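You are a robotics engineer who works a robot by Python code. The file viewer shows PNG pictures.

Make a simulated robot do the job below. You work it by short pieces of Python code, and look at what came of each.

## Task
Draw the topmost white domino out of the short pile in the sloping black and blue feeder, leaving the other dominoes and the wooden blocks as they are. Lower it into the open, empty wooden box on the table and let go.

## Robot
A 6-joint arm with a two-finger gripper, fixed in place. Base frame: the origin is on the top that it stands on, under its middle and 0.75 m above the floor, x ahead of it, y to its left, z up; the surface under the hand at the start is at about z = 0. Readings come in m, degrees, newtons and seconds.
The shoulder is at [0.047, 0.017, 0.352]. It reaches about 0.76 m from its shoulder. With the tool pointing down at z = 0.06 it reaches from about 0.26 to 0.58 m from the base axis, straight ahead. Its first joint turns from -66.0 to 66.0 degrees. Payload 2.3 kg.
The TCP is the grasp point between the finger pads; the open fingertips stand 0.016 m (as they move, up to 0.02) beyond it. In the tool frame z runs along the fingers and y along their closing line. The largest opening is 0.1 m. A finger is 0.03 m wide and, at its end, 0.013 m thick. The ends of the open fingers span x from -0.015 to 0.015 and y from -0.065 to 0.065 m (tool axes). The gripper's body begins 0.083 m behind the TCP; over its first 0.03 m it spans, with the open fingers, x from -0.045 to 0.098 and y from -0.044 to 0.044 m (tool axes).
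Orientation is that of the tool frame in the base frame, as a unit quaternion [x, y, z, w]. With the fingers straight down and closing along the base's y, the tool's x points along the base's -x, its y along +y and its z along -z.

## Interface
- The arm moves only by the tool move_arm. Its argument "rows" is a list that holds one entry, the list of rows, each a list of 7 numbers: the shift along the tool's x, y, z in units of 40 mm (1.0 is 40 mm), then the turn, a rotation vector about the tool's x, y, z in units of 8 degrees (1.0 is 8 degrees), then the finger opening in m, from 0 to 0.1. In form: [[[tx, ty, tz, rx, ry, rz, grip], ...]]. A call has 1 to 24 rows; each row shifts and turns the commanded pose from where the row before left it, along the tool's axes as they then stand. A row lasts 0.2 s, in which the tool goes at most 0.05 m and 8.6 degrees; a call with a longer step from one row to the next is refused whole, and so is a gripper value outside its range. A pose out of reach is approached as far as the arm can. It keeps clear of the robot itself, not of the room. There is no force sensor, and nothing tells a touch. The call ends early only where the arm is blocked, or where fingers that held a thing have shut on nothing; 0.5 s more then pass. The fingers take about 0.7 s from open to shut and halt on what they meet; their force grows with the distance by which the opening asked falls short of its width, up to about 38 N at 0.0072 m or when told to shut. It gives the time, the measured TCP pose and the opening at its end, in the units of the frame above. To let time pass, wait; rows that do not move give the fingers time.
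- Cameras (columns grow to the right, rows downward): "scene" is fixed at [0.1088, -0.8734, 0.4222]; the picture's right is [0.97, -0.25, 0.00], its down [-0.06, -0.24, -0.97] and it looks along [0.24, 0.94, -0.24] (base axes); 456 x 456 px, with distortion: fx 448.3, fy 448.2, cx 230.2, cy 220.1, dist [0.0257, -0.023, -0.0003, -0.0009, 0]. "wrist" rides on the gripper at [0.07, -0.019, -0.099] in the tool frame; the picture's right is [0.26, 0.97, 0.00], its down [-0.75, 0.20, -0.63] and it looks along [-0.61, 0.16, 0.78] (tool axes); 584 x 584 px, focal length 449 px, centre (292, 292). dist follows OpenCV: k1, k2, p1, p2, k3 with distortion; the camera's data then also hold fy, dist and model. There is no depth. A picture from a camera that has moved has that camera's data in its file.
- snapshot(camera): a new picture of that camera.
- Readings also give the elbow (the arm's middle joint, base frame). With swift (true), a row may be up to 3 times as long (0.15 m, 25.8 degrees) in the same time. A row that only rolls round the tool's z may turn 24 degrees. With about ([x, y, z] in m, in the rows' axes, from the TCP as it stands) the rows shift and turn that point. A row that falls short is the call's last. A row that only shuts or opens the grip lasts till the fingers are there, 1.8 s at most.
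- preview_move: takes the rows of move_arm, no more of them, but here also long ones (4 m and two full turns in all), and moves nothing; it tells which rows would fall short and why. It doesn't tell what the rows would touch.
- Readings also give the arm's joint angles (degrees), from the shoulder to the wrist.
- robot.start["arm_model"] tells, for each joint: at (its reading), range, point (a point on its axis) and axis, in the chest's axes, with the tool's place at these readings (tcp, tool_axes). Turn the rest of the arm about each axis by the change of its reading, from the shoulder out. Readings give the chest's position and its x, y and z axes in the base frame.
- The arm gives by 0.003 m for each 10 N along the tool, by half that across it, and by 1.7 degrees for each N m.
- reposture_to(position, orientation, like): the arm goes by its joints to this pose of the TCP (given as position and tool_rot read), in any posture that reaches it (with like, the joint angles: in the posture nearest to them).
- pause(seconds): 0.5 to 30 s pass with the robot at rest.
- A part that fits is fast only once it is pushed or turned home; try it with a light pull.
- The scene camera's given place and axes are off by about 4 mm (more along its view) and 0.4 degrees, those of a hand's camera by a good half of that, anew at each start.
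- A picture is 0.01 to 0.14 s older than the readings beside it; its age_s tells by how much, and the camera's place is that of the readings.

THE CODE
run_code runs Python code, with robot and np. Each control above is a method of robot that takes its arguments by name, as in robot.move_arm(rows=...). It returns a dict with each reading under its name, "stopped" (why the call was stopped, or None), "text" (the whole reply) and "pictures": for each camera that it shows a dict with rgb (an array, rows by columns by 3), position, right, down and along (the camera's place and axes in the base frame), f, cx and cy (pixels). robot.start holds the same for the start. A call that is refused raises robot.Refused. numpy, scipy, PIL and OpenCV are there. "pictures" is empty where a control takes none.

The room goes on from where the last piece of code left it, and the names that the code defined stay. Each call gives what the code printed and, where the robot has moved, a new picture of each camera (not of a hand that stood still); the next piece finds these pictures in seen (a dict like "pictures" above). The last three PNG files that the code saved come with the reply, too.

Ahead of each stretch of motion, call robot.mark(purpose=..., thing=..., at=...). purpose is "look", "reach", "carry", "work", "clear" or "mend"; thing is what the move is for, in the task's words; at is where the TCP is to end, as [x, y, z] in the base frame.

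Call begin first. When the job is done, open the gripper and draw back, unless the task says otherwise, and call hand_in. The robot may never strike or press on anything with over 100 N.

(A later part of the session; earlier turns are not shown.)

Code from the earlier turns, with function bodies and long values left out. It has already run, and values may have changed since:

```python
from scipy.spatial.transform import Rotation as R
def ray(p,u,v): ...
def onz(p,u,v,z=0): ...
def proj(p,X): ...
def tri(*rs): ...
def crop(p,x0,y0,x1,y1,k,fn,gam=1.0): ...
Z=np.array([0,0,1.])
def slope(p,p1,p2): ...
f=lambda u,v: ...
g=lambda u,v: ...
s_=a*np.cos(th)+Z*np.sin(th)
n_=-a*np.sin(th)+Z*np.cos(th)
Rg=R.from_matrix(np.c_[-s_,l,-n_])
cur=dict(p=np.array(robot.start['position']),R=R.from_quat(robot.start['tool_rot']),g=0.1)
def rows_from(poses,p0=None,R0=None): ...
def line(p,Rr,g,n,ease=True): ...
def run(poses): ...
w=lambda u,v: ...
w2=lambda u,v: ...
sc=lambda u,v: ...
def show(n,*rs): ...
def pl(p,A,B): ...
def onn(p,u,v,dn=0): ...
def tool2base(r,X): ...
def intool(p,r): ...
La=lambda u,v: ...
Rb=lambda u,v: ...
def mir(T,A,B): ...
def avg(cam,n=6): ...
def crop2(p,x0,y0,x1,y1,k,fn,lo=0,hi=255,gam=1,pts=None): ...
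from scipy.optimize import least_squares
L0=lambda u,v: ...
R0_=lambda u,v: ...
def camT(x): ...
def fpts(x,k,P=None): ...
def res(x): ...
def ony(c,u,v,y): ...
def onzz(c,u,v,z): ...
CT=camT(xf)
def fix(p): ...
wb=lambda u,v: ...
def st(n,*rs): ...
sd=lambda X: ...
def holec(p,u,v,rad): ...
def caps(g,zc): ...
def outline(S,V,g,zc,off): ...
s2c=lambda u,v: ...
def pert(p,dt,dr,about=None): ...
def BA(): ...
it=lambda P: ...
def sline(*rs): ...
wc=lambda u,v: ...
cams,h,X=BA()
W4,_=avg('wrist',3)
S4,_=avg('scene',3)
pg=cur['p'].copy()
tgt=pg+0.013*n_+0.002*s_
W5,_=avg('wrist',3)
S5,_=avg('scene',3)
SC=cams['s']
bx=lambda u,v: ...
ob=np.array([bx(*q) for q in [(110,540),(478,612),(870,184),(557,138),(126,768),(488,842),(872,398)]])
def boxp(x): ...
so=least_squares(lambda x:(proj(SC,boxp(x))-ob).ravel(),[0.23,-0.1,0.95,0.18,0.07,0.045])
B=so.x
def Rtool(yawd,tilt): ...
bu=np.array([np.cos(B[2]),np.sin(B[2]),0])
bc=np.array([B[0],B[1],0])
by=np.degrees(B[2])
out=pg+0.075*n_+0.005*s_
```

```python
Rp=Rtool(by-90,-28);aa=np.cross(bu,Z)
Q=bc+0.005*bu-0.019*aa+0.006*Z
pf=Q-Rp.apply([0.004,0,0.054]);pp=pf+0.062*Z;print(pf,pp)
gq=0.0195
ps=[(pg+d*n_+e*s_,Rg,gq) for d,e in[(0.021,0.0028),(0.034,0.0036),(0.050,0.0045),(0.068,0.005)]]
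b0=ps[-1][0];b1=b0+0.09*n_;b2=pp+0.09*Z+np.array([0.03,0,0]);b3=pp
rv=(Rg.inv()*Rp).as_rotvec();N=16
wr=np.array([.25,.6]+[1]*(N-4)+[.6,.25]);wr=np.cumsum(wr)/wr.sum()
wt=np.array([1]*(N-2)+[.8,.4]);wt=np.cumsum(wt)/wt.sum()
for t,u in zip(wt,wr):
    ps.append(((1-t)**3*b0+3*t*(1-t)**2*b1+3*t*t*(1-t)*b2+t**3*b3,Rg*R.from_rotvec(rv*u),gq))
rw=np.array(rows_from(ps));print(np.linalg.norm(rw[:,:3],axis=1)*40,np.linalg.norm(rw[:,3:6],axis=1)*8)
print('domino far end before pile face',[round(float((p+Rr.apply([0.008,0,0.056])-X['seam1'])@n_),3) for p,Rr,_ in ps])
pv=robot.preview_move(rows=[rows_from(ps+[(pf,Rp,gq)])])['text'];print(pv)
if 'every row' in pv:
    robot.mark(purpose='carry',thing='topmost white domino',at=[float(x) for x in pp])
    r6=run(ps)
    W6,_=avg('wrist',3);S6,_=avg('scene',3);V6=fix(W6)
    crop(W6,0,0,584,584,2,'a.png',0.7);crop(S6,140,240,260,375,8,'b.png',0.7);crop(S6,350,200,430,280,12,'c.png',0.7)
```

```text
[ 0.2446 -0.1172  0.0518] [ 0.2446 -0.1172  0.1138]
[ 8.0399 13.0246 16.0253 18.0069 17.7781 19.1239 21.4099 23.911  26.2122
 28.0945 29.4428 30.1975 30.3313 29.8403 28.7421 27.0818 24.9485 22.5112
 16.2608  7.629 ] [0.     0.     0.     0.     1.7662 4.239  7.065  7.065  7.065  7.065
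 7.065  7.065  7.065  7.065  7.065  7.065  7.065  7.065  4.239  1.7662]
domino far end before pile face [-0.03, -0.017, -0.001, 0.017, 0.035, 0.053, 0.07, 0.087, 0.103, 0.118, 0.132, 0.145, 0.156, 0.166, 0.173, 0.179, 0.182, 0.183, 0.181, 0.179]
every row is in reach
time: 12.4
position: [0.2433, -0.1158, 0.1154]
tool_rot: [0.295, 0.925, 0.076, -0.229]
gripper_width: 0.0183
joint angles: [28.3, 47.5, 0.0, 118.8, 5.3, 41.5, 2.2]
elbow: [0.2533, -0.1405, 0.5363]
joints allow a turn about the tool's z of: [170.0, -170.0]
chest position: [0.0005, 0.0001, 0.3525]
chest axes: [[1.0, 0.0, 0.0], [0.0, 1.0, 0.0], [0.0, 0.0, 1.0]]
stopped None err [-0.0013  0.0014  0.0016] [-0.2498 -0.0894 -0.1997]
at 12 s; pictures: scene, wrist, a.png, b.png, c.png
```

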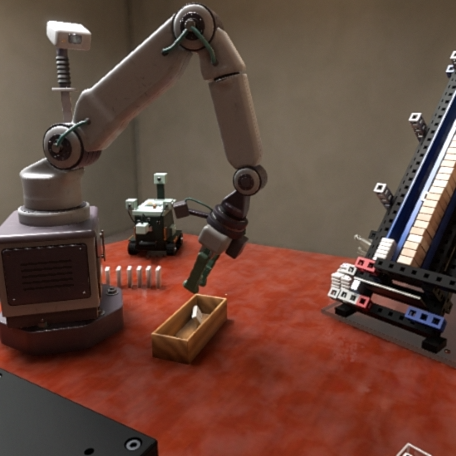

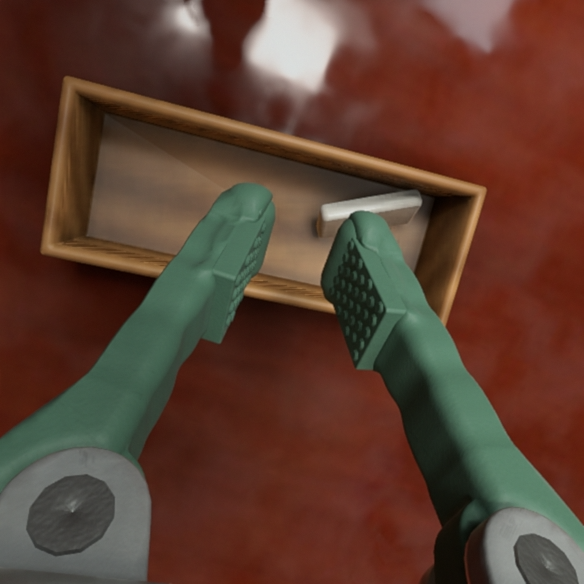

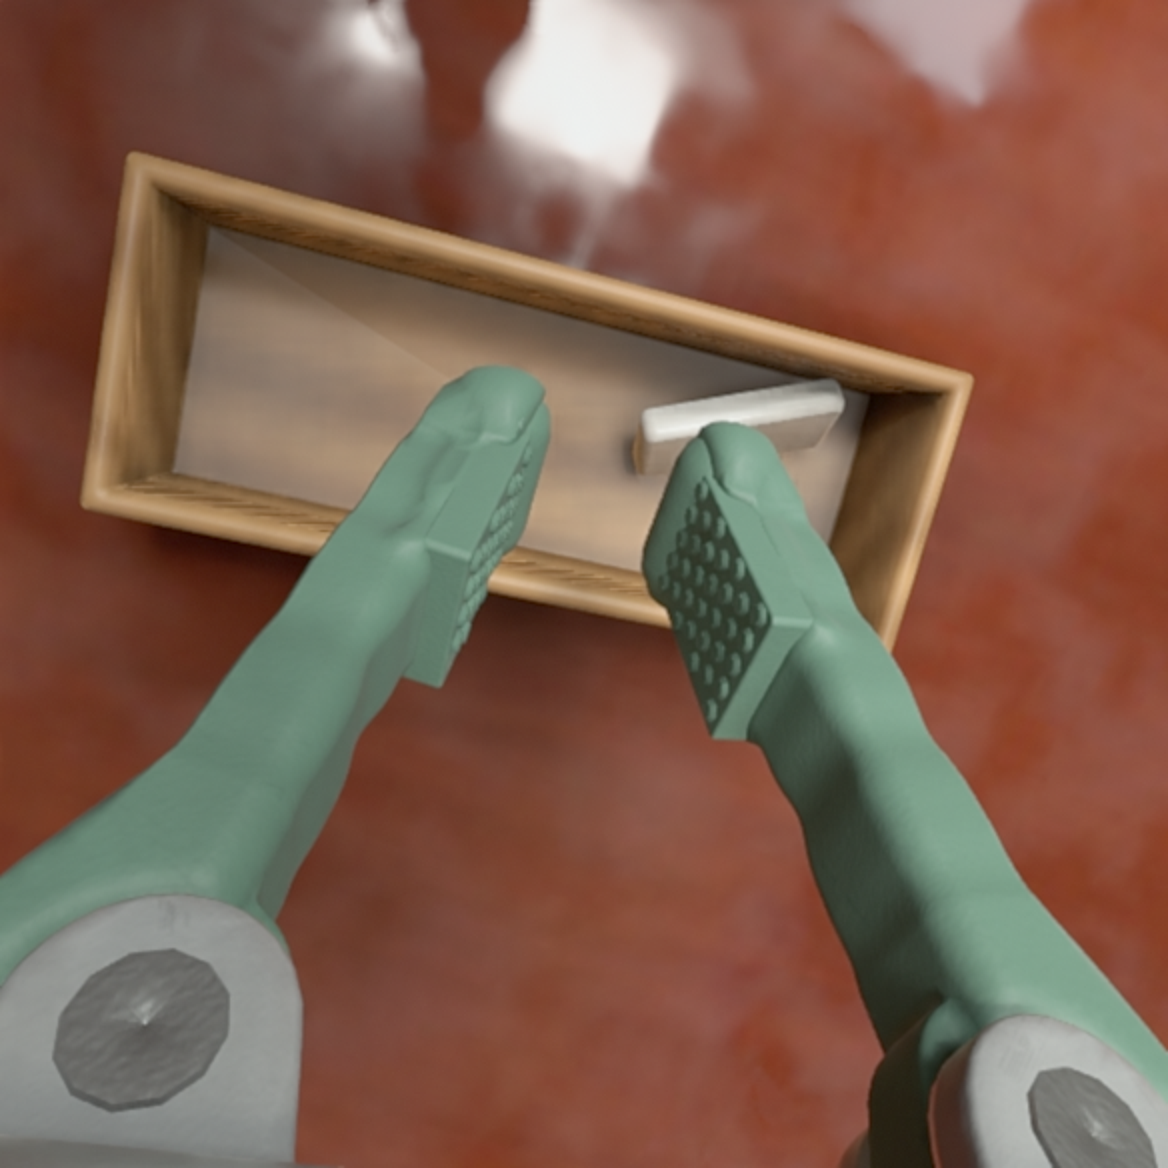

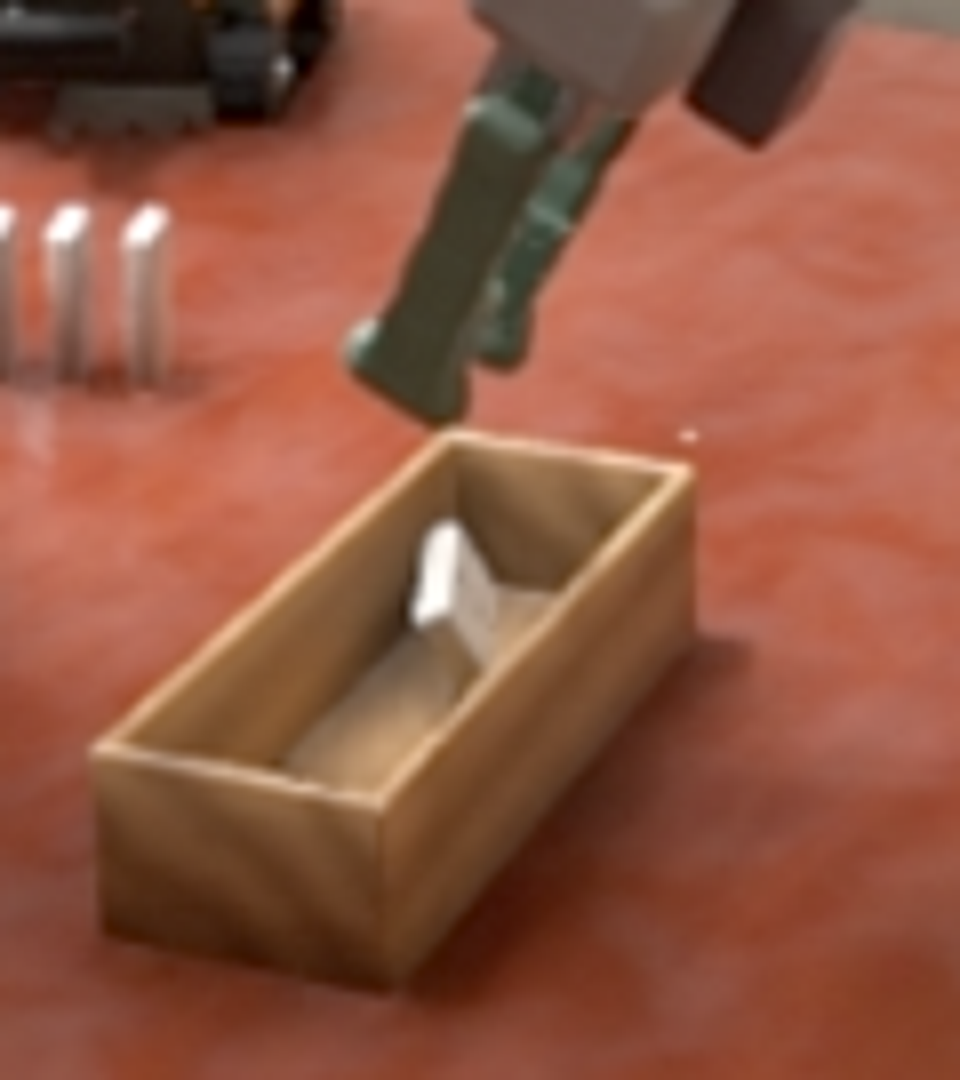

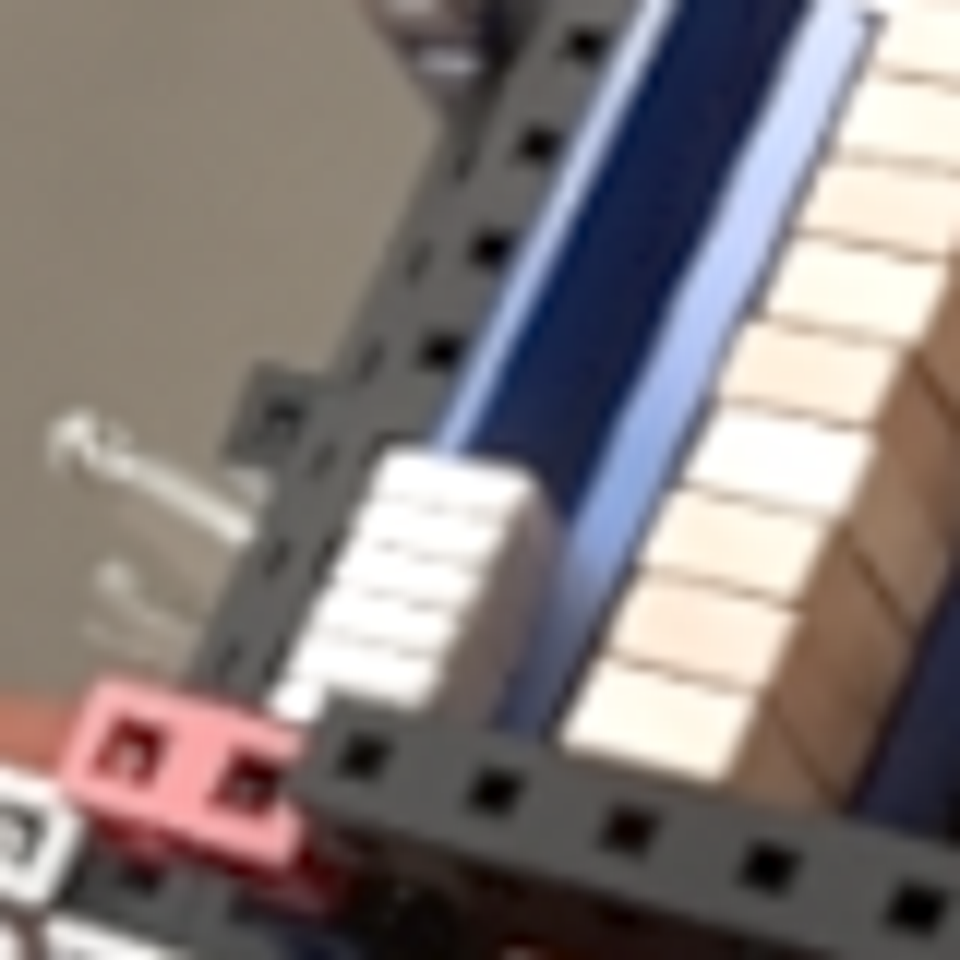

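```python
W6,_=avg('wrist',3);S6,_=avg('scene',3);V6=fix(W6)
crop(W6,300,160,500,290,6,'a.png',0.8);crop(S6,180,288,230,338,20,'b.png',0.8)
obw=np.array([w2(128,150),w2(80,508),w2(974,374)])
so=least_squares(lambda x:np.r_[(proj(SC,boxp(x))+x[6:8]-ob).ravel() if 0 else (proj(SC,boxp(x[:6]))+x[6:8]-ob).ravel(),(proj(V6,boxp(x[:6])[[0,1,3]])-obw).ravel()/2,x[6:8]/2],np.r_[B,0,0]);print(so.x,so.fun.round(1),B)
B=so.x[:6];bu=np.array([np.cos(B[2]),np.sin(B[2]),0]);bc=np.array([B[0],B[1],0]);by=np.degrees(B[2]);aa=np.cross(bu,Z)
ib=lambda P:(P-bc)@np.array([bu,aa,Z]).T
for q in [(150,178),(105,490),(952,392)]:print('inner rim',ib(onz(V6,*w2(*q),B[5])))
for z in(0.003,0.005,0.007):print(z,[ib(onz(V6,*w2(*q),z)) for q in [(209,226),(173,471),(869,394)]])
print(ib(V6['position']),ib(V6['tp']))
```

```text
[ 0.2325 -0.1154  0.954   0.1775  0.0692  0.0444  0.6491 -0.0165] [ 0.1 -0.3  0.2 -0.3  0.1  0.3  0.   0.  -0.3  0.3 -0.2  0.8 -0.1 -0.8
  0.1  0.   0.1 -0.  -0.1  0.   0.3 -0. ] [ 0.2337 -0.1155  0.951   0.1767  0.0692  0.0441]
inner rim [-0.0843 -0.0307  0.0444]
inner rim [-0.0846  0.03    0.0444]
inner rim [ 0.0851 -0.0298  0.0444]
0.003 [array([-0.0847, -0.0292,  0.003 ]), array([-0.0845,  0.0295,  0.003 ]), array([ 0.0846, -0.0293,  0.003 ])]
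0.005 [array([-0.0841, -0.0289,  0.005 ]), array([-0.0839,  0.0292,  0.005 ]), array([ 0.0837, -0.0291,  0.005 ])]
0.007 [array([-0.0835, -0.0287,  0.007 ]), array([-0.0833,  0.0289,  0.007 ]), array([ 0.0829, -0.0289,  0.007 ])]
[-0.0167 -0.005   0.2354] [0.004  0.0099 0.1149]
at 12 s; pictures: a.png, b.png
```

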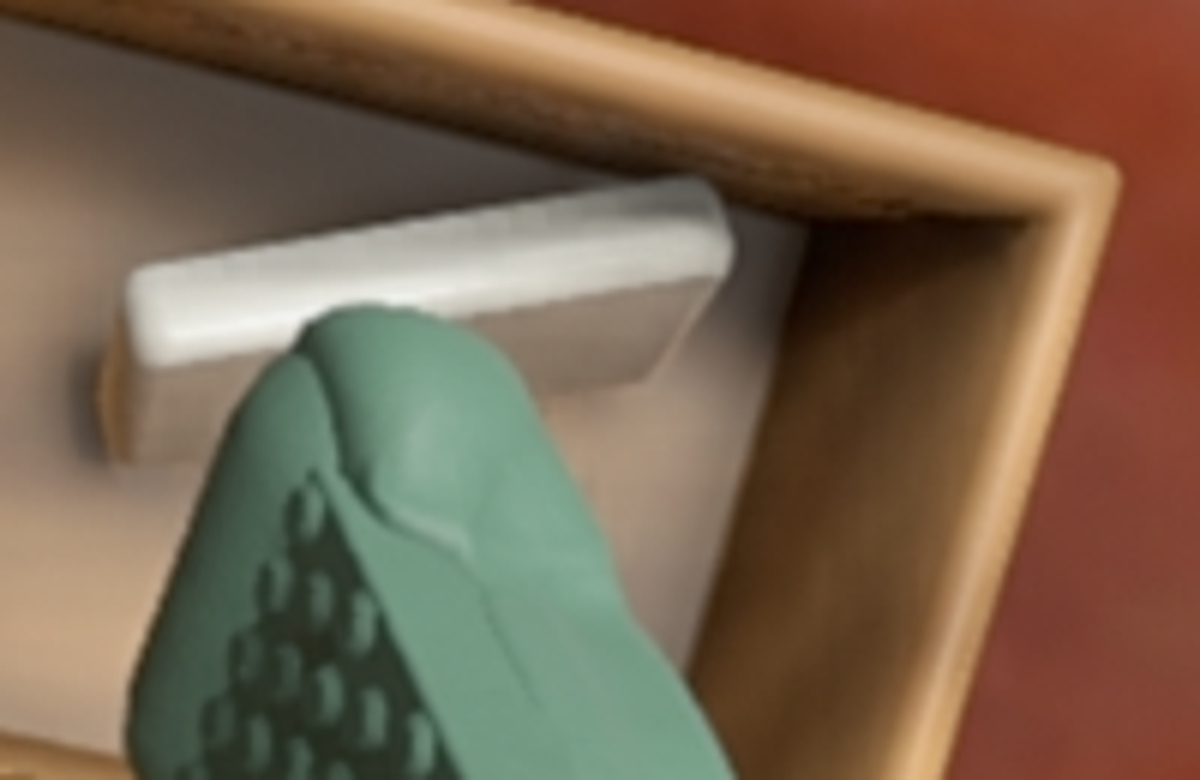

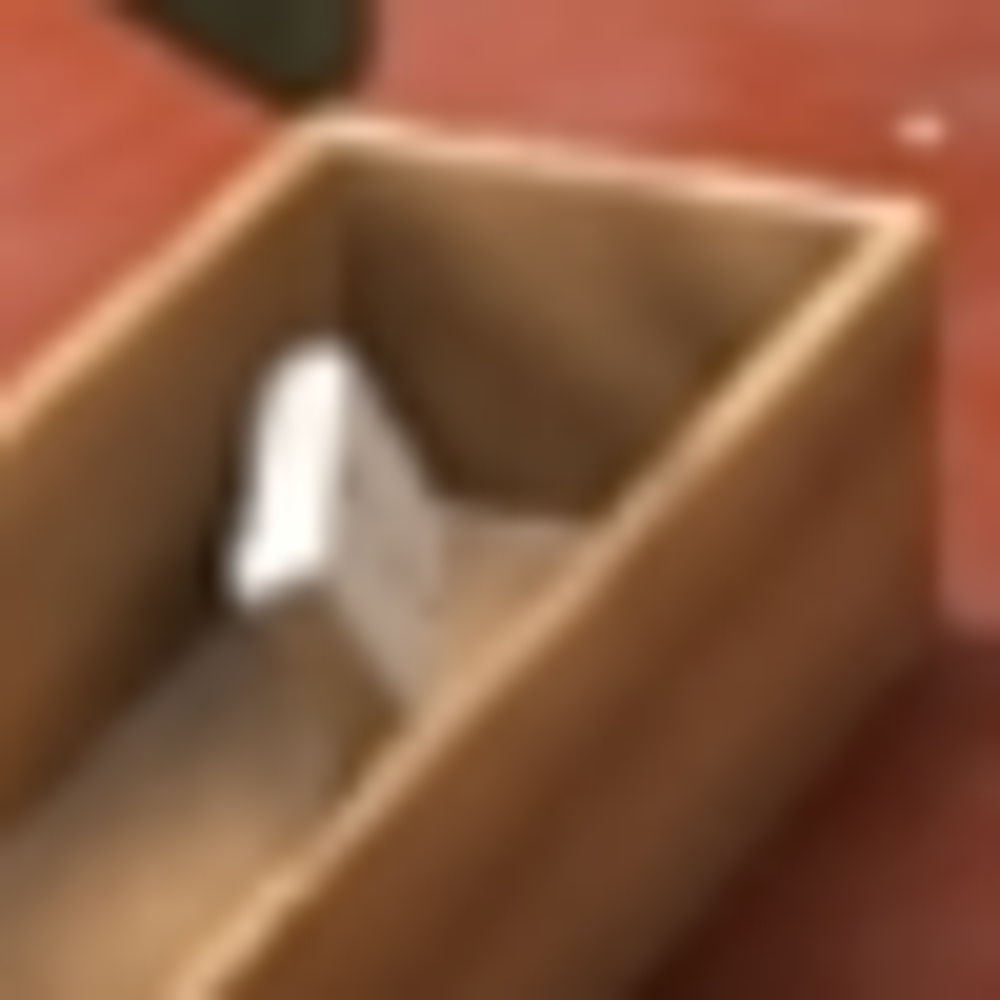

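```python
wd=lambda u,v:(300+u/6-.5,160+v/6-.5);sd2=lambda u,v:(180+u/20-.5,288+v/20-.5)
FB=np.array([bu,aa,Z]);fb=lambda q:bc+np.array(q)@FB
def dax(x):
    e1=np.array([np.cos(x[3]),np.sin(x[3]),0]);hh=np.array([-np.sin(x[3]),np.cos(x[3]),0])
    e3=Z*np.cos(x[4])-hh*np.sin(x[4]);e2=hh*np.cos(x[4])+Z*np.sin(x[4]);return np.array([e1,e2,e3])
def dom(x,idx): return x[:3]+(np.array(idx)*[x[5]/2,0.0041,0.0118])@dax(x)
iw=[(-1,-1,1),(-1,1,1),(1,-1,1),(1,1,1),(-1,1,-1),(1,1,-1)];ow=np.array([wd(*q) for q in[(125,270),(140,370),(710,170),(738,268),(122,467),(648,384)]])
is_=[(-1,-1,1),(-1,1,1),(1,1,1),(1,-1,1),(1,1,-1)];os_=np.array([sd2(*q) for q in[(235,605),(325,575),(345,340),(265,365),(440,510)]])
so=least_squares(lambda x:np.r_[(proj(V6,fb(dom(x,iw)))-ow).ravel(),(proj(SC,fb(dom(x,is_)))+[0.65,0]-os_).ravel()*1.5],[0.05,-0.01,0.017,-0.4,0.5,0.048]);xd=so.x
print(xd,np.degrees(xd[3:5]),so.fun.round(1));print(dom(xd,iw+[(-1,-1,-1),(1,-1,-1)]));print(dax(xd))
```

```text
[ 0.0468 -0.0117  0.0179 -0.3891  0.4411  0.0474] [-22.2956  25.273 ] [-0.2 -0.2  0.9 -0.5  0.2  0.2 -0.  -0.3 -1.2  0.9  0.2 -0.7  0.7 -1.1
 -0.2 -1.4 -0.   0.2  0.5  0.8  0.6  1.9]
[[ 0.0215 -0.0108  0.0268]
 [ 0.0243 -0.0039  0.0303]
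 [ 0.0654 -0.0288  0.0268]
 [ 0.0682 -0.0219  0.0303]
 [ 0.0281  0.0054  0.009 ]
 [ 0.072  -0.0126  0.009 ]
 [ 0.0253 -0.0015  0.0055]
 [ 0.0692 -0.0195  0.0055]]
[[ 0.9252 -0.3794  0.    ]
 [ 0.3431  0.8367  0.4269]
 [-0.162  -0.395   0.9043]]
at 12 s; pictures: none, as the robot has not moved
```

```python
def onx(c,u,v,x):
    o,d=ray(c,u,v);return o+d*(x-o[0])/d[0]
im=W6['rgb'];m=(im[...,1]>im[...,0]+8)&(im[...,1]>im[...,2])
for v in range(186,440,12):
    u=np.where(m[v,:290])[0]
    if len(u):print(v,u[0],[onx(CT,u[0]-.5,v,x)[1:] for x in(0.009,0.005,0.0)])
print()
for v in range(216,480,14):
    u=np.where(m[v,300:])[0]+300
    if len(u):print(v,u[-1],[onx(CT,u[-1]+.5,v,x)[1:] for x in(0.014,0.0095)])
print(onzz(CT,*w2(550,440),0.014),onzz(CT,*w2(660,505),0.014))
```

```text
186 234 [array([-0.0221,  0.0211]), array([-0.0222,  0.0291]), array([-0.0223,  0.039 ])]
198 218 [array([-0.0256,  0.0119]), array([-0.0259,  0.0193]), array([-0.0263,  0.0284])]
210 210 [array([-0.0267,  0.0047]), array([-0.0271,  0.0115]), array([-0.0277,  0.0201])]
222 200 [array([-0.0282, -0.0022]), array([-0.0287,  0.0043]), array([-0.0294,  0.0123])]
234 191 [array([-0.0294, -0.0083]), array([-0.03  , -0.0023]), array([-0.0307,  0.0053])]
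246 183 [array([-0.0302, -0.0138]), array([-0.0309, -0.0081]), array([-0.0317, -0.0011])]
258 174 [array([-0.0312, -0.0189]), array([-0.0319, -0.0136]), array([-0.0328, -0.007 ])]
270 164 [array([-0.0323, -0.0237]), array([-0.0331, -0.0187]), array([-0.034 , -0.0125])]
282 154 [array([-0.0333, -0.0282]), array([-0.0341, -0.0235]), array([-0.0352, -0.0176])]
294 147 [array([-0.0337, -0.0321]), array([-0.0346, -0.0277]), array([-0.0357, -0.0221])]
306 139 [array([-0.0343, -0.0358]), array([-0.0352, -0.0316]), array([-0.0363, -0.0264])]
318 129 [array([-0.0351, -0.0394]), array([-0.036 , -0.0354]), array([-0.0372, -0.0305])]
330 119 [array([-0.0359, -0.0427]), array([-0.0369, -0.039 ]), array([-0.0381, -0.0343])]
342 110 [array([-0.0365, -0.0458]), array([-0.0375, -0.0423]), array([-0.0388, -0.0379])]
354 102 [array([-0.0369, -0.0487]), array([-0.0379, -0.0453]), array([-0.0393, -0.0411])]
366 94 [array([-0.0372, -0.0514]), array([-0.0383, -0.0482]), array([-0.0397, -0.0442])]
378 82 [array([-0.0381, -0.054 ]), array([-0.0393, -0.051 ]), array([-0.0407, -0.0473])]
390 67 [array([-0.0394, -0.0566]), array([-0.0406, -0.0538]), array([-0.0422, -0.0503])]
402 51 [array([-0.0407, -0.0591]), array([-0.042 , -0.0564]), array([-0.0437, -0.0531])]
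414 34 [array([-0.042 , -0.0614]), array([-0.0434, -0.0589]), array([-0.0452, -0.0557])]
426 17 [array([-0.0433, -0.0636]), array([-0.0448, -0.0612]), array([-0.0467, -0.0582])]
438 1 [array([-0.0444, -0.0656]), array([-0.0459, -0.0634]), array([-0.0479, -0.0606])]

216 380 [array([0.0206, 0.0147]), array([0.0239, 0.0239])]
230 389 [array([0.0221, 0.0077]), array([0.0255, 0.0163])]
244 397 [array([0.0232, 0.001 ]), array([0.0267, 0.0091])]
258 403 [array([ 0.0236, -0.0053]), array([0.0271, 0.0023])]
272 412 [array([ 0.0248, -0.0109]), array([ 0.0285, -0.0037])]
286 420 [array([ 0.0257, -0.0161]), array([ 0.0294, -0.0094])]
300 425 [array([ 0.0257, -0.0213]), array([ 0.0294, -0.0149])]
314 435 [array([ 0.027 , -0.0257]), array([ 0.0308, -0.0197])]
328 444 [array([ 0.028 , -0.0298]), array([ 0.0319, -0.0242])]
342 452 [array([ 0.0286, -0.0338]), array([ 0.0326, -0.0285])]
356 458 [array([ 0.0288, -0.0377]), array([ 0.0328, -0.0327])]
370 465 [array([ 0.0291, -0.0413]), array([ 0.0332, -0.0366])]
384 476 [array([ 0.0304, -0.0445]), array([ 0.0345, -0.04  ])]
398 486 [array([ 0.0314, -0.0475]), array([ 0.0356, -0.0433])]
412 494 [array([ 0.0319, -0.0505]), array([ 0.0361, -0.0466])]
426 501 [array([ 0.0321, -0.0534]), array([ 0.0364, -0.0497])]
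440 509 [array([ 0.0325, -0.0561]), array([ 0.0368, -0.0526])]
454 521 [array([ 0.0338, -0.0585]), array([ 0.0381, -0.0552])]
468 533 [array([ 0.0349, -0.0608]), array([ 0.0394, -0.0577])]
[ 0.0054 -0.0087  0.014 ] [-0.0012  0.01    0.014 ]
at 12 s; pictures: none, as the robot has not moved
```

```python
Rm=Rtool(by,-6)*R.from_rotvec([np.radians(-4),0,0]);print(Rm.as_matrix().T@FB.T)
g_=0.052
def tcp_for(u,v,z,g=g_): return fb([u,v,z])-Rm.apply([0,g/2,0.0135])
tgt=tcp_for(0.067,-0.012,0.056)
ps=line(tgt,Rm,g_,6)
ps=[(p,Rr,gg) for (p,Rr,_),gg in zip(ps,[0.025,0.034,0.043,0.052,0.052,0.052])]
pv=robot.preview_move(rows=[rows_from(ps+[(tcp_for(0.067,-0.012,0.021),Rm,g_)])])['text'];print(pv)
if 'every row' in pv:
    robot.mark(purpose='mend',thing='topmost white domino',at=[float(x) for x in tgt])
    r7=run(ps)
    W7,_=avg('wrist',3);S7,_=avg('scene',3);V7=fix(W7)
    crop(W7,0,0,584,584,2,'a.png',0.7);crop(S7,160,260,250,350,11,'b.png',0.7)
    print(ib(V7['tp']),ib(tgt))
```

```text
[[-0.9945 -0.      0.1045]
 [ 0.0073 -0.9976  0.0694]
 [-0.1043 -0.0698 -0.9921]]
every row is in reach
Traceback (most recent call last):
  File "code29", line 10, in <module>
    r7=run(ps)
  File "code4", line 20, in run
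    r=robot.move_arm(rows=[rows_from(poses)])
Refused: row 1 steps farther than a row can; nothing moved
at 12 s; pictures: scene, wrist
```

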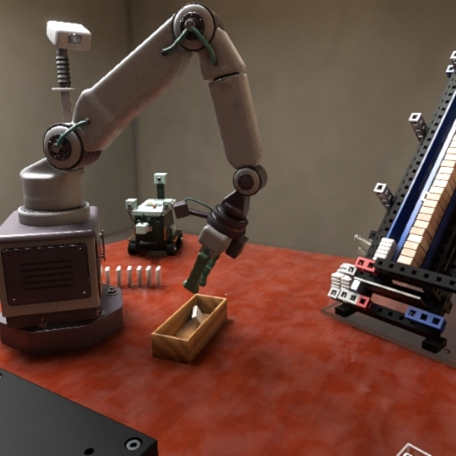

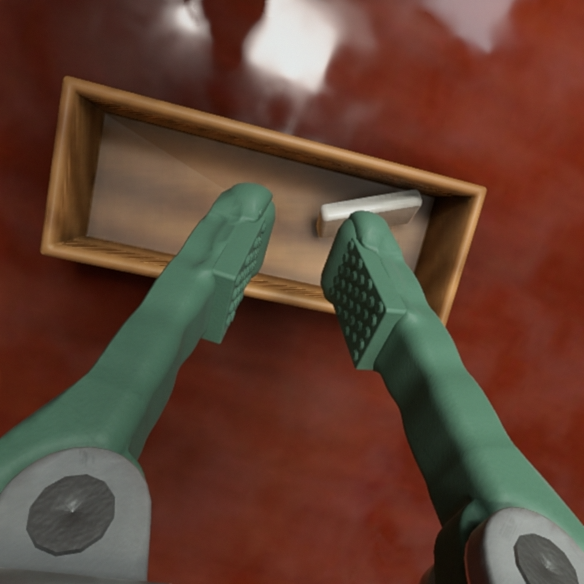

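```python
Rm=Rtool(by-90,-6)*R.from_rotvec([np.radians(-4),0,0]);A=Rm.as_matrix().T@FB.T;print(A);assert A[1,0]>0.99 and A[1,2]>0
tgt=tcp_for(0.067,-0.012,0.056)
ps=line(tgt,Rm,g_,6)
ps=[(p,Rr,gg) for (p,Rr,_),gg in zip(ps,[0.025,0.034,0.043,0.052,0.052,0.052])]
pv=robot.preview_move(rows=[rows_from(ps+[(tcp_for(0.067,-0.012,0.021),Rm,g_)])])['text'];print(pv)
if 'every row' in pv:
    robot.mark(purpose='mend',thing='topmost white domino',at=[float(x) for x in tgt])
    r7=run(ps)
    W7,_=avg('wrist',3);S7,_=avg('scene',3);V7=fix(W7)
    crop(W7,0,0,584,584,2,'a.png',0.7);crop(S7,160,260,250,350,11,'b.png',0.7)
    print(ib(V7['tp']),ib(tgt))
```

```text
[[ 0.     -0.9945  0.1045]
 [ 0.9976  0.0073  0.0694]
 [ 0.0698 -0.1043 -0.9921]]
would fall short: row 5, 6 (row 5: the arm can't take that pose from this posture; short by 0.004 m and 1.0 degrees; another posture of the arm reaches the last pose)
at 12 s; pictures: scene, wrist
```

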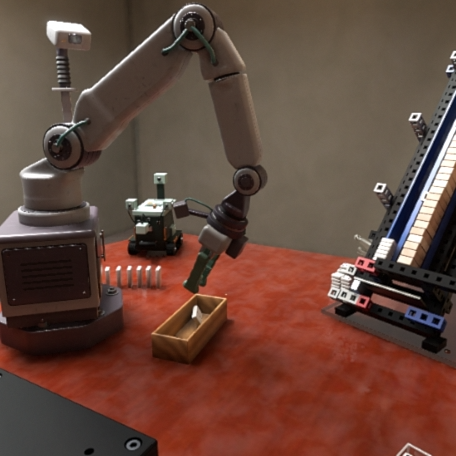

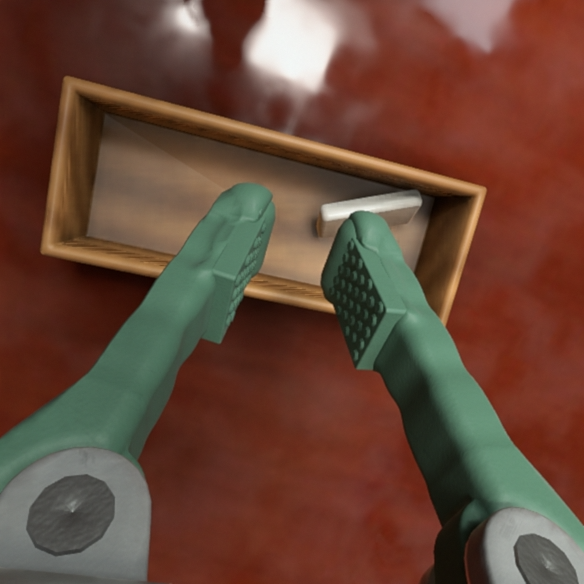

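```python
for tl,tx in[(-9,-3),(-11,-3),(-13,-2)]:
    Rm=Rtool(by-90,tl)*R.from_rotvec([np.radians(tx),0,0])
    ps=line(tcp_for(0.067,-0.012,0.056),Rm,g_,6)
    print(tl,tx,robot.preview_move(rows=[rows_from(ps+[(tcp_for(0.065,-0.014,z),Rm,g_) for z in(0.04,0.03,0.02,0.07)])])['text'])
```

```text
-9 -3 would fall short: row 6 (row 6: the arm can't take that pose from this posture; short by 0.003 m and 1.0 degrees; another posture of the arm reaches the last pose)
-11 -3 every row is in reach
-13 -2 every row is in reach
at 12 s; pictures: scene, wrist
```

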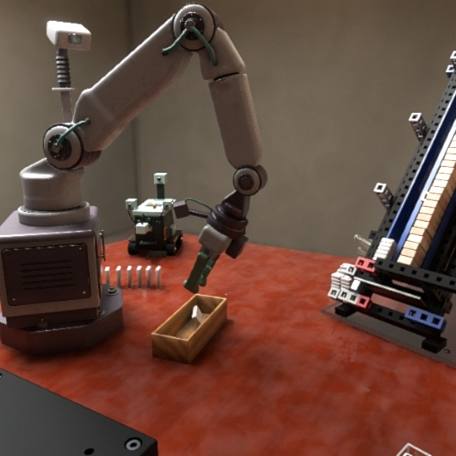

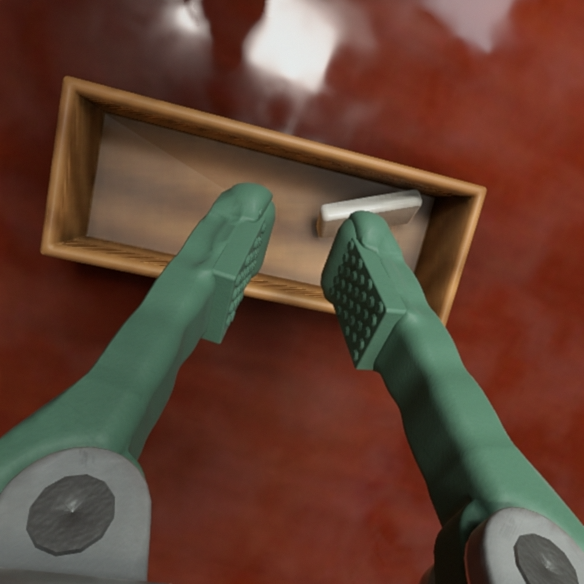

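```python
Rm=Rtool(by-90,-12)*R.from_rotvec([np.radians(-2.5),0,0])
tgt=tcp_for(0.067,-0.012,0.054)
ps=line(tgt,Rm,g_,6)
ps=[(p,Rr,gg) for (p,Rr,_),gg in zip(ps,[0.025,0.034,0.043,0.052,0.052,0.052])]
robot.mark(purpose='mend',thing='topmost white domino',at=[float(x) for x in tgt])
r7=run(ps)
W7,_=avg('wrist',3);S7,_=avg('scene',3);V7=fix(W7)
rim=fb([[u,v,B[5]] for u in(0.0845,0.0887) for v in(-0.0346,-0.03,0,0.03,0.0346)]+[[u,v,B[5]] for u in(0,0.04) for v in(-0.0346,-0.03,0.03,0.0346)])
crop2(W7,100,100,540,440,3,'a.png',gam=0.7,pts=list(proj(V7,rim))+list(proj(V7,fb(dom(xd,iw)))));crop(S7,160,260,250,350,11,'b.png',0.7)
print(ib(V7['tp']),ib(tgt))
```

```text
time: 14.1
position: [0.2483, -0.0755, 0.066]
tool_rot: [0.304, 0.947, 0.051, -0.092]
gripper_width: 0.0518
joint angles: [21.4, 51.0, 0.0, 134.6, 44.0, 7.4, -30.0]
elbow: [0.2761, -0.1075, 0.5193]
joints allow a turn about the tool's z of: [200.0, -140.0]
chest position: [0.0005, 0.0001, 0.3525]
chest axes: [[1.0, 0.0, 0.0], [0.0, 1.0, 0.0], [0.0, 0.0, 1.0]]
stopped None err [ 0.0001  0.0015 -0.0001] [ 0.118  -0.1592  0.0017]
[ 0.0405 -0.0105  0.0649] [ 0.0404 -0.0094  0.0661]
at 14 s; pictures: scene, wrist, a.png, b.png
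```

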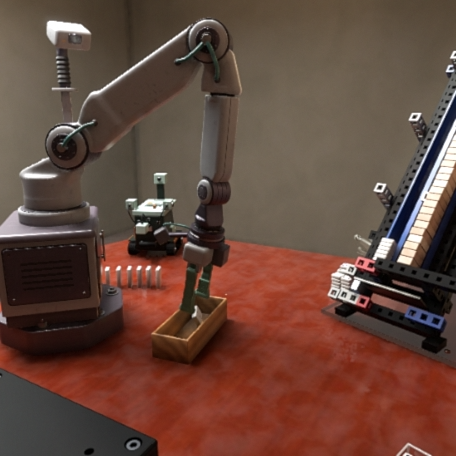

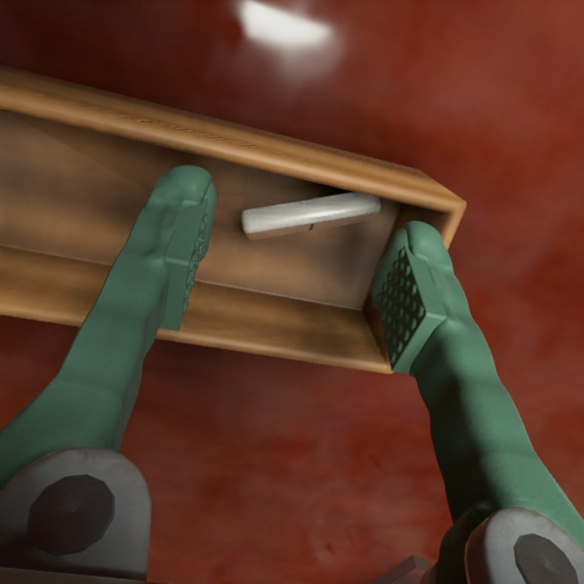

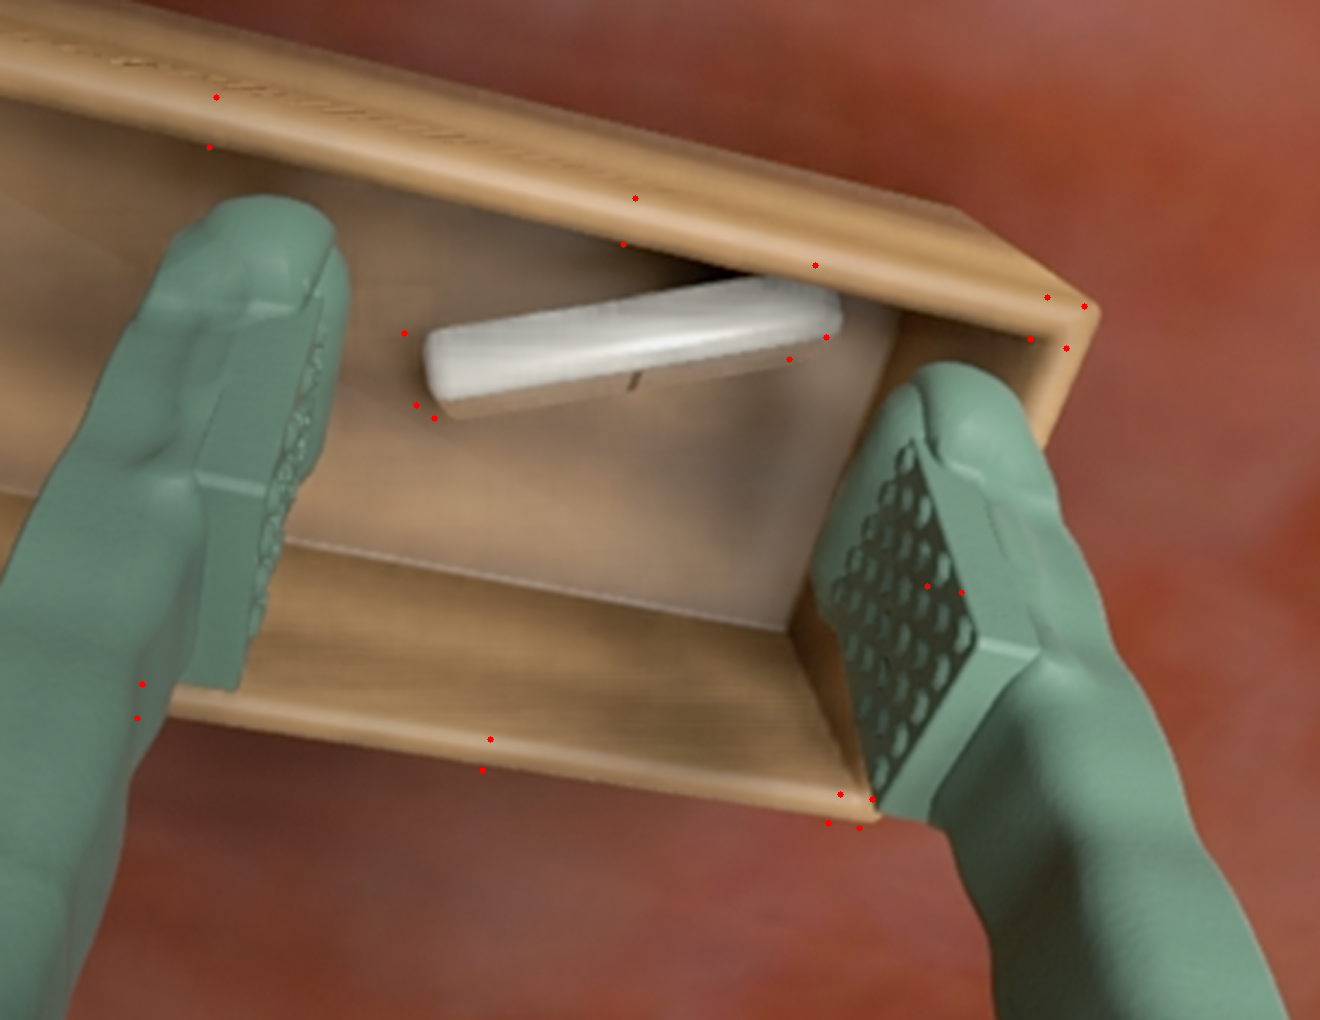

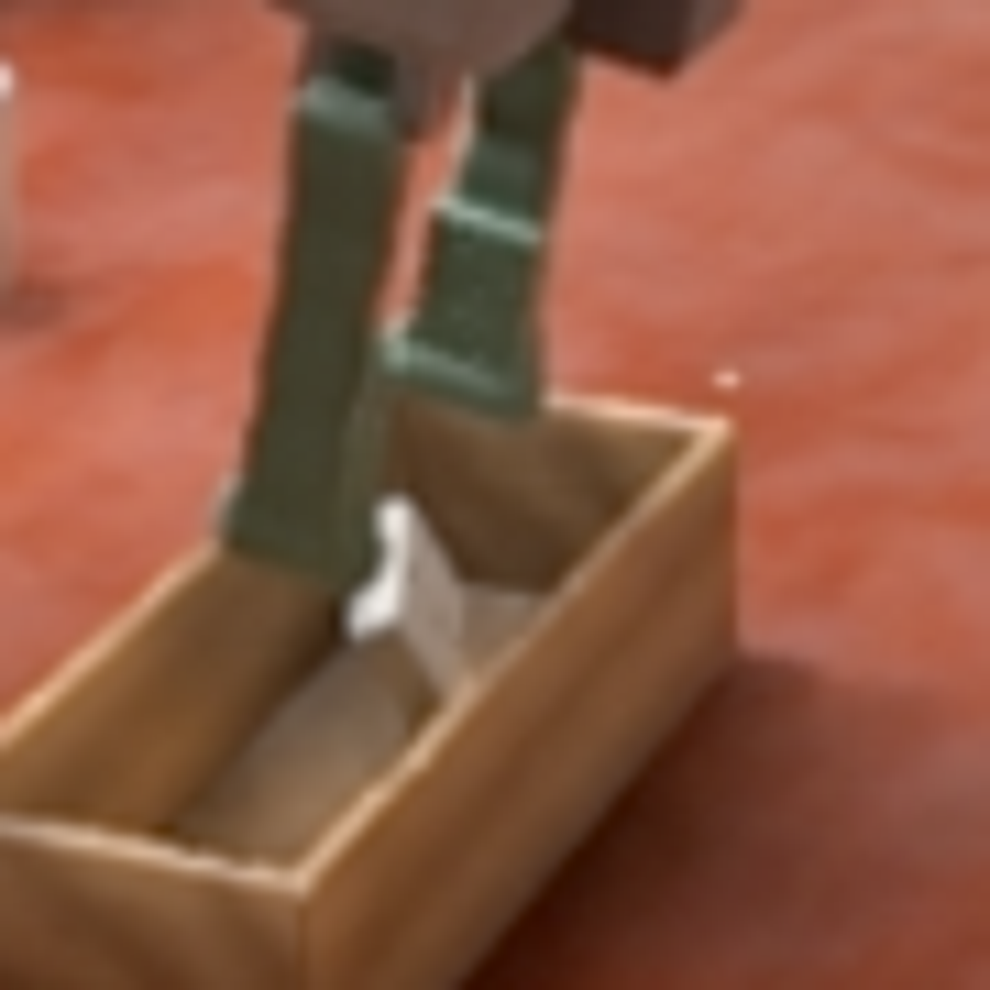

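```python
w3=lambda u,v:(100+u/3-.5,100+v/3-.5)
Pm=np.vstack([[[B[3]/2,-B[4]/2,B[5]],[B[3]/2,B[4]/2,B[5]],[0.0845,0.0295,0.0035]],dom(xd,[(-1,-1,1),(-1,1,1),(1,1,1),(-1,1,-1),(1,1,-1)])])
om=np.array([w3(*q) for q in[(1104,308),(880,824),(787,632),(421,333),(434,404),(846,335),(450,421),(808,359)]])
so=least_squares(lambda d:np.r_[(proj(pert(V7,d[:3]@FB,d[3:],V7['tp']),fb(Pm))-om).ravel(),d[:3]/0.002,d[3:]/0.003],np.zeros(6),x_scale=0.001);print(so.x,so.fun.round(1))
C7=pert(V7,so.x[:3]@FB,so.x[3:],V7['tp']);t7=V7['tp']+so.x[:3]@FB
im=W7['rgb'];m=(im[...,1]>im[...,0]+5)&(im[...,1]>im[...,2])
for v in range(170,270,8):
    u=np.where(m[v,:235])[0]
    if len(u):print(v,onx(CT,u[0]-.5,v,0.009)[1:],onzz(CT,u[-1]+.5,v,0.0135)[:2])
print(onzz(CT,*w3(848,470),0.014))
for P in ([0,0.026,0.0135],[0,0.0425,0.008],[0.0157,0.033,0.0135],[0.0085,0.026,0.0135],[0,-0.026,0.0135],[0.0157,-0.033,0.0135]):print(P,ib(t7+V7['tR'].apply(P)))
print('inner rim',ib(onz(C7,*w3(600,237),B[5])),ib(onz(C7,*w3(1043,343),B[5])),ib(onz(C7,*w3(1022,395),B[5])))
```

```text
[-0.002   0.0006 -0.0004  0.      0.0013 -0.0012] [ 0.5 -0.8 -0.9  1.6 -0.5 -1.8  0.6  0.2  0.4  0.5 -0.2  0.7  0.1 -0.8
 -0.7  0.2 -1.   0.3 -0.2  0.   0.4 -0.4]
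170 [-0.0404  0.0215] [ 0.0155 -0.03  ]
178 [-0.0423  0.0152] [ 0.0135 -0.0284]
186 [-0.0422  0.0103] [ 0.0114 -0.0273]
194 [-0.0421  0.0058] [ 0.0092 -0.0264]
202 [-0.0421  0.0015] [ 0.0068 -0.026 ]
210 [-0.0422 -0.0027] [ 0.0041 -0.0262]
218 [-0.0424 -0.0066] [ 0.0015 -0.0261]
226 [-0.0423 -0.0102] [-0.0012 -0.0259]
234 [-0.0421 -0.0136] [-0.004  -0.0261]
242 [-0.0418 -0.0168] [-0.007  -0.0263]
250 [-0.0419 -0.02  ] [-0.01   -0.0264]
258 [-0.0421 -0.023 ] [-0.0132 -0.0272]
266 [-0.042  -0.0258] [-0.0166 -0.0283]
[0.0015 0.0261 0.014 ]
[0, 0.026, 0.0135] [ 0.065  -0.0125  0.0524]
[0, 0.0425, 0.008] [ 0.0812 -0.0113  0.0584]
[0.0157, 0.033, 0.0135] [ 0.072  -0.0278  0.0559]
[0.0085, 0.026, 0.0135] [ 0.065  -0.0209  0.0541]
[0, -0.026, 0.0135] [ 0.013  -0.013   0.0503]
[0.0157, -0.033, 0.0135] [ 0.006  -0.0284  0.0532]
inner rim [ 0.0355 -0.0297  0.0444] [ 0.0838 -0.0294  0.0444] [ 0.0839 -0.0235  0.0444]
at 14 s; pictures: none, as the robot has not moved
```

```python
p7=cur['p'].copy();dv=lambda u,v,z:np.array([u,v,z])@FB
ps=[(p7+dv(*q),Rm,g_) for q in[(0.0018,0.0003,-0.004),(0.0025,0.0003,-0.011),(0.0027,0.0003,-0.018),(0.0028,0.0003,-0.022)]]
robot.mark(purpose='mend',thing='topmost white domino',at=[float(x) for x in ps[-1][0]])
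r8=run(ps)
W8,_=avg('wrist',3);S8,_=avg('scene',3);V8=fix(W8)
crop2(W8,100,100,540,440,3,'a.png',gam=0.7,pts=list(proj(V8,fb(Pm))));crop(S8,160,260,250,350,11,'b.png',0.7)
print(ib(V8['tp']),ib(cur['p']))
```

```text
time: 15.4
position: [0.2498, -0.0735, 0.0447]
tool_rot: [0.304, 0.947, 0.051, -0.092]
gripper_width: 0.0518
joint angles: [20.9, 55.9, 0.0, 132.5, 64.7, 5.8, -50.3]
elbow: [0.2909, -0.1096, 0.4982]
joints allow a turn about the tool's z of: [230.0, -130.0]
chest position: [0.0005, 0.0001, 0.3525]
chest axes: [[1.0, 0.0, 0.0], [0.0, 1.0, 0.0], [0.0, 0.0, 1.0]]
stopped None err [-0.0002  0.0014  0.0006] [ 0.118  -0.1592  0.0017]
[ 0.0419 -0.0097  0.0443] [ 0.0432 -0.0091  0.0441]
at 15 s; pictures: scene, wrist, a.png, b.png
```

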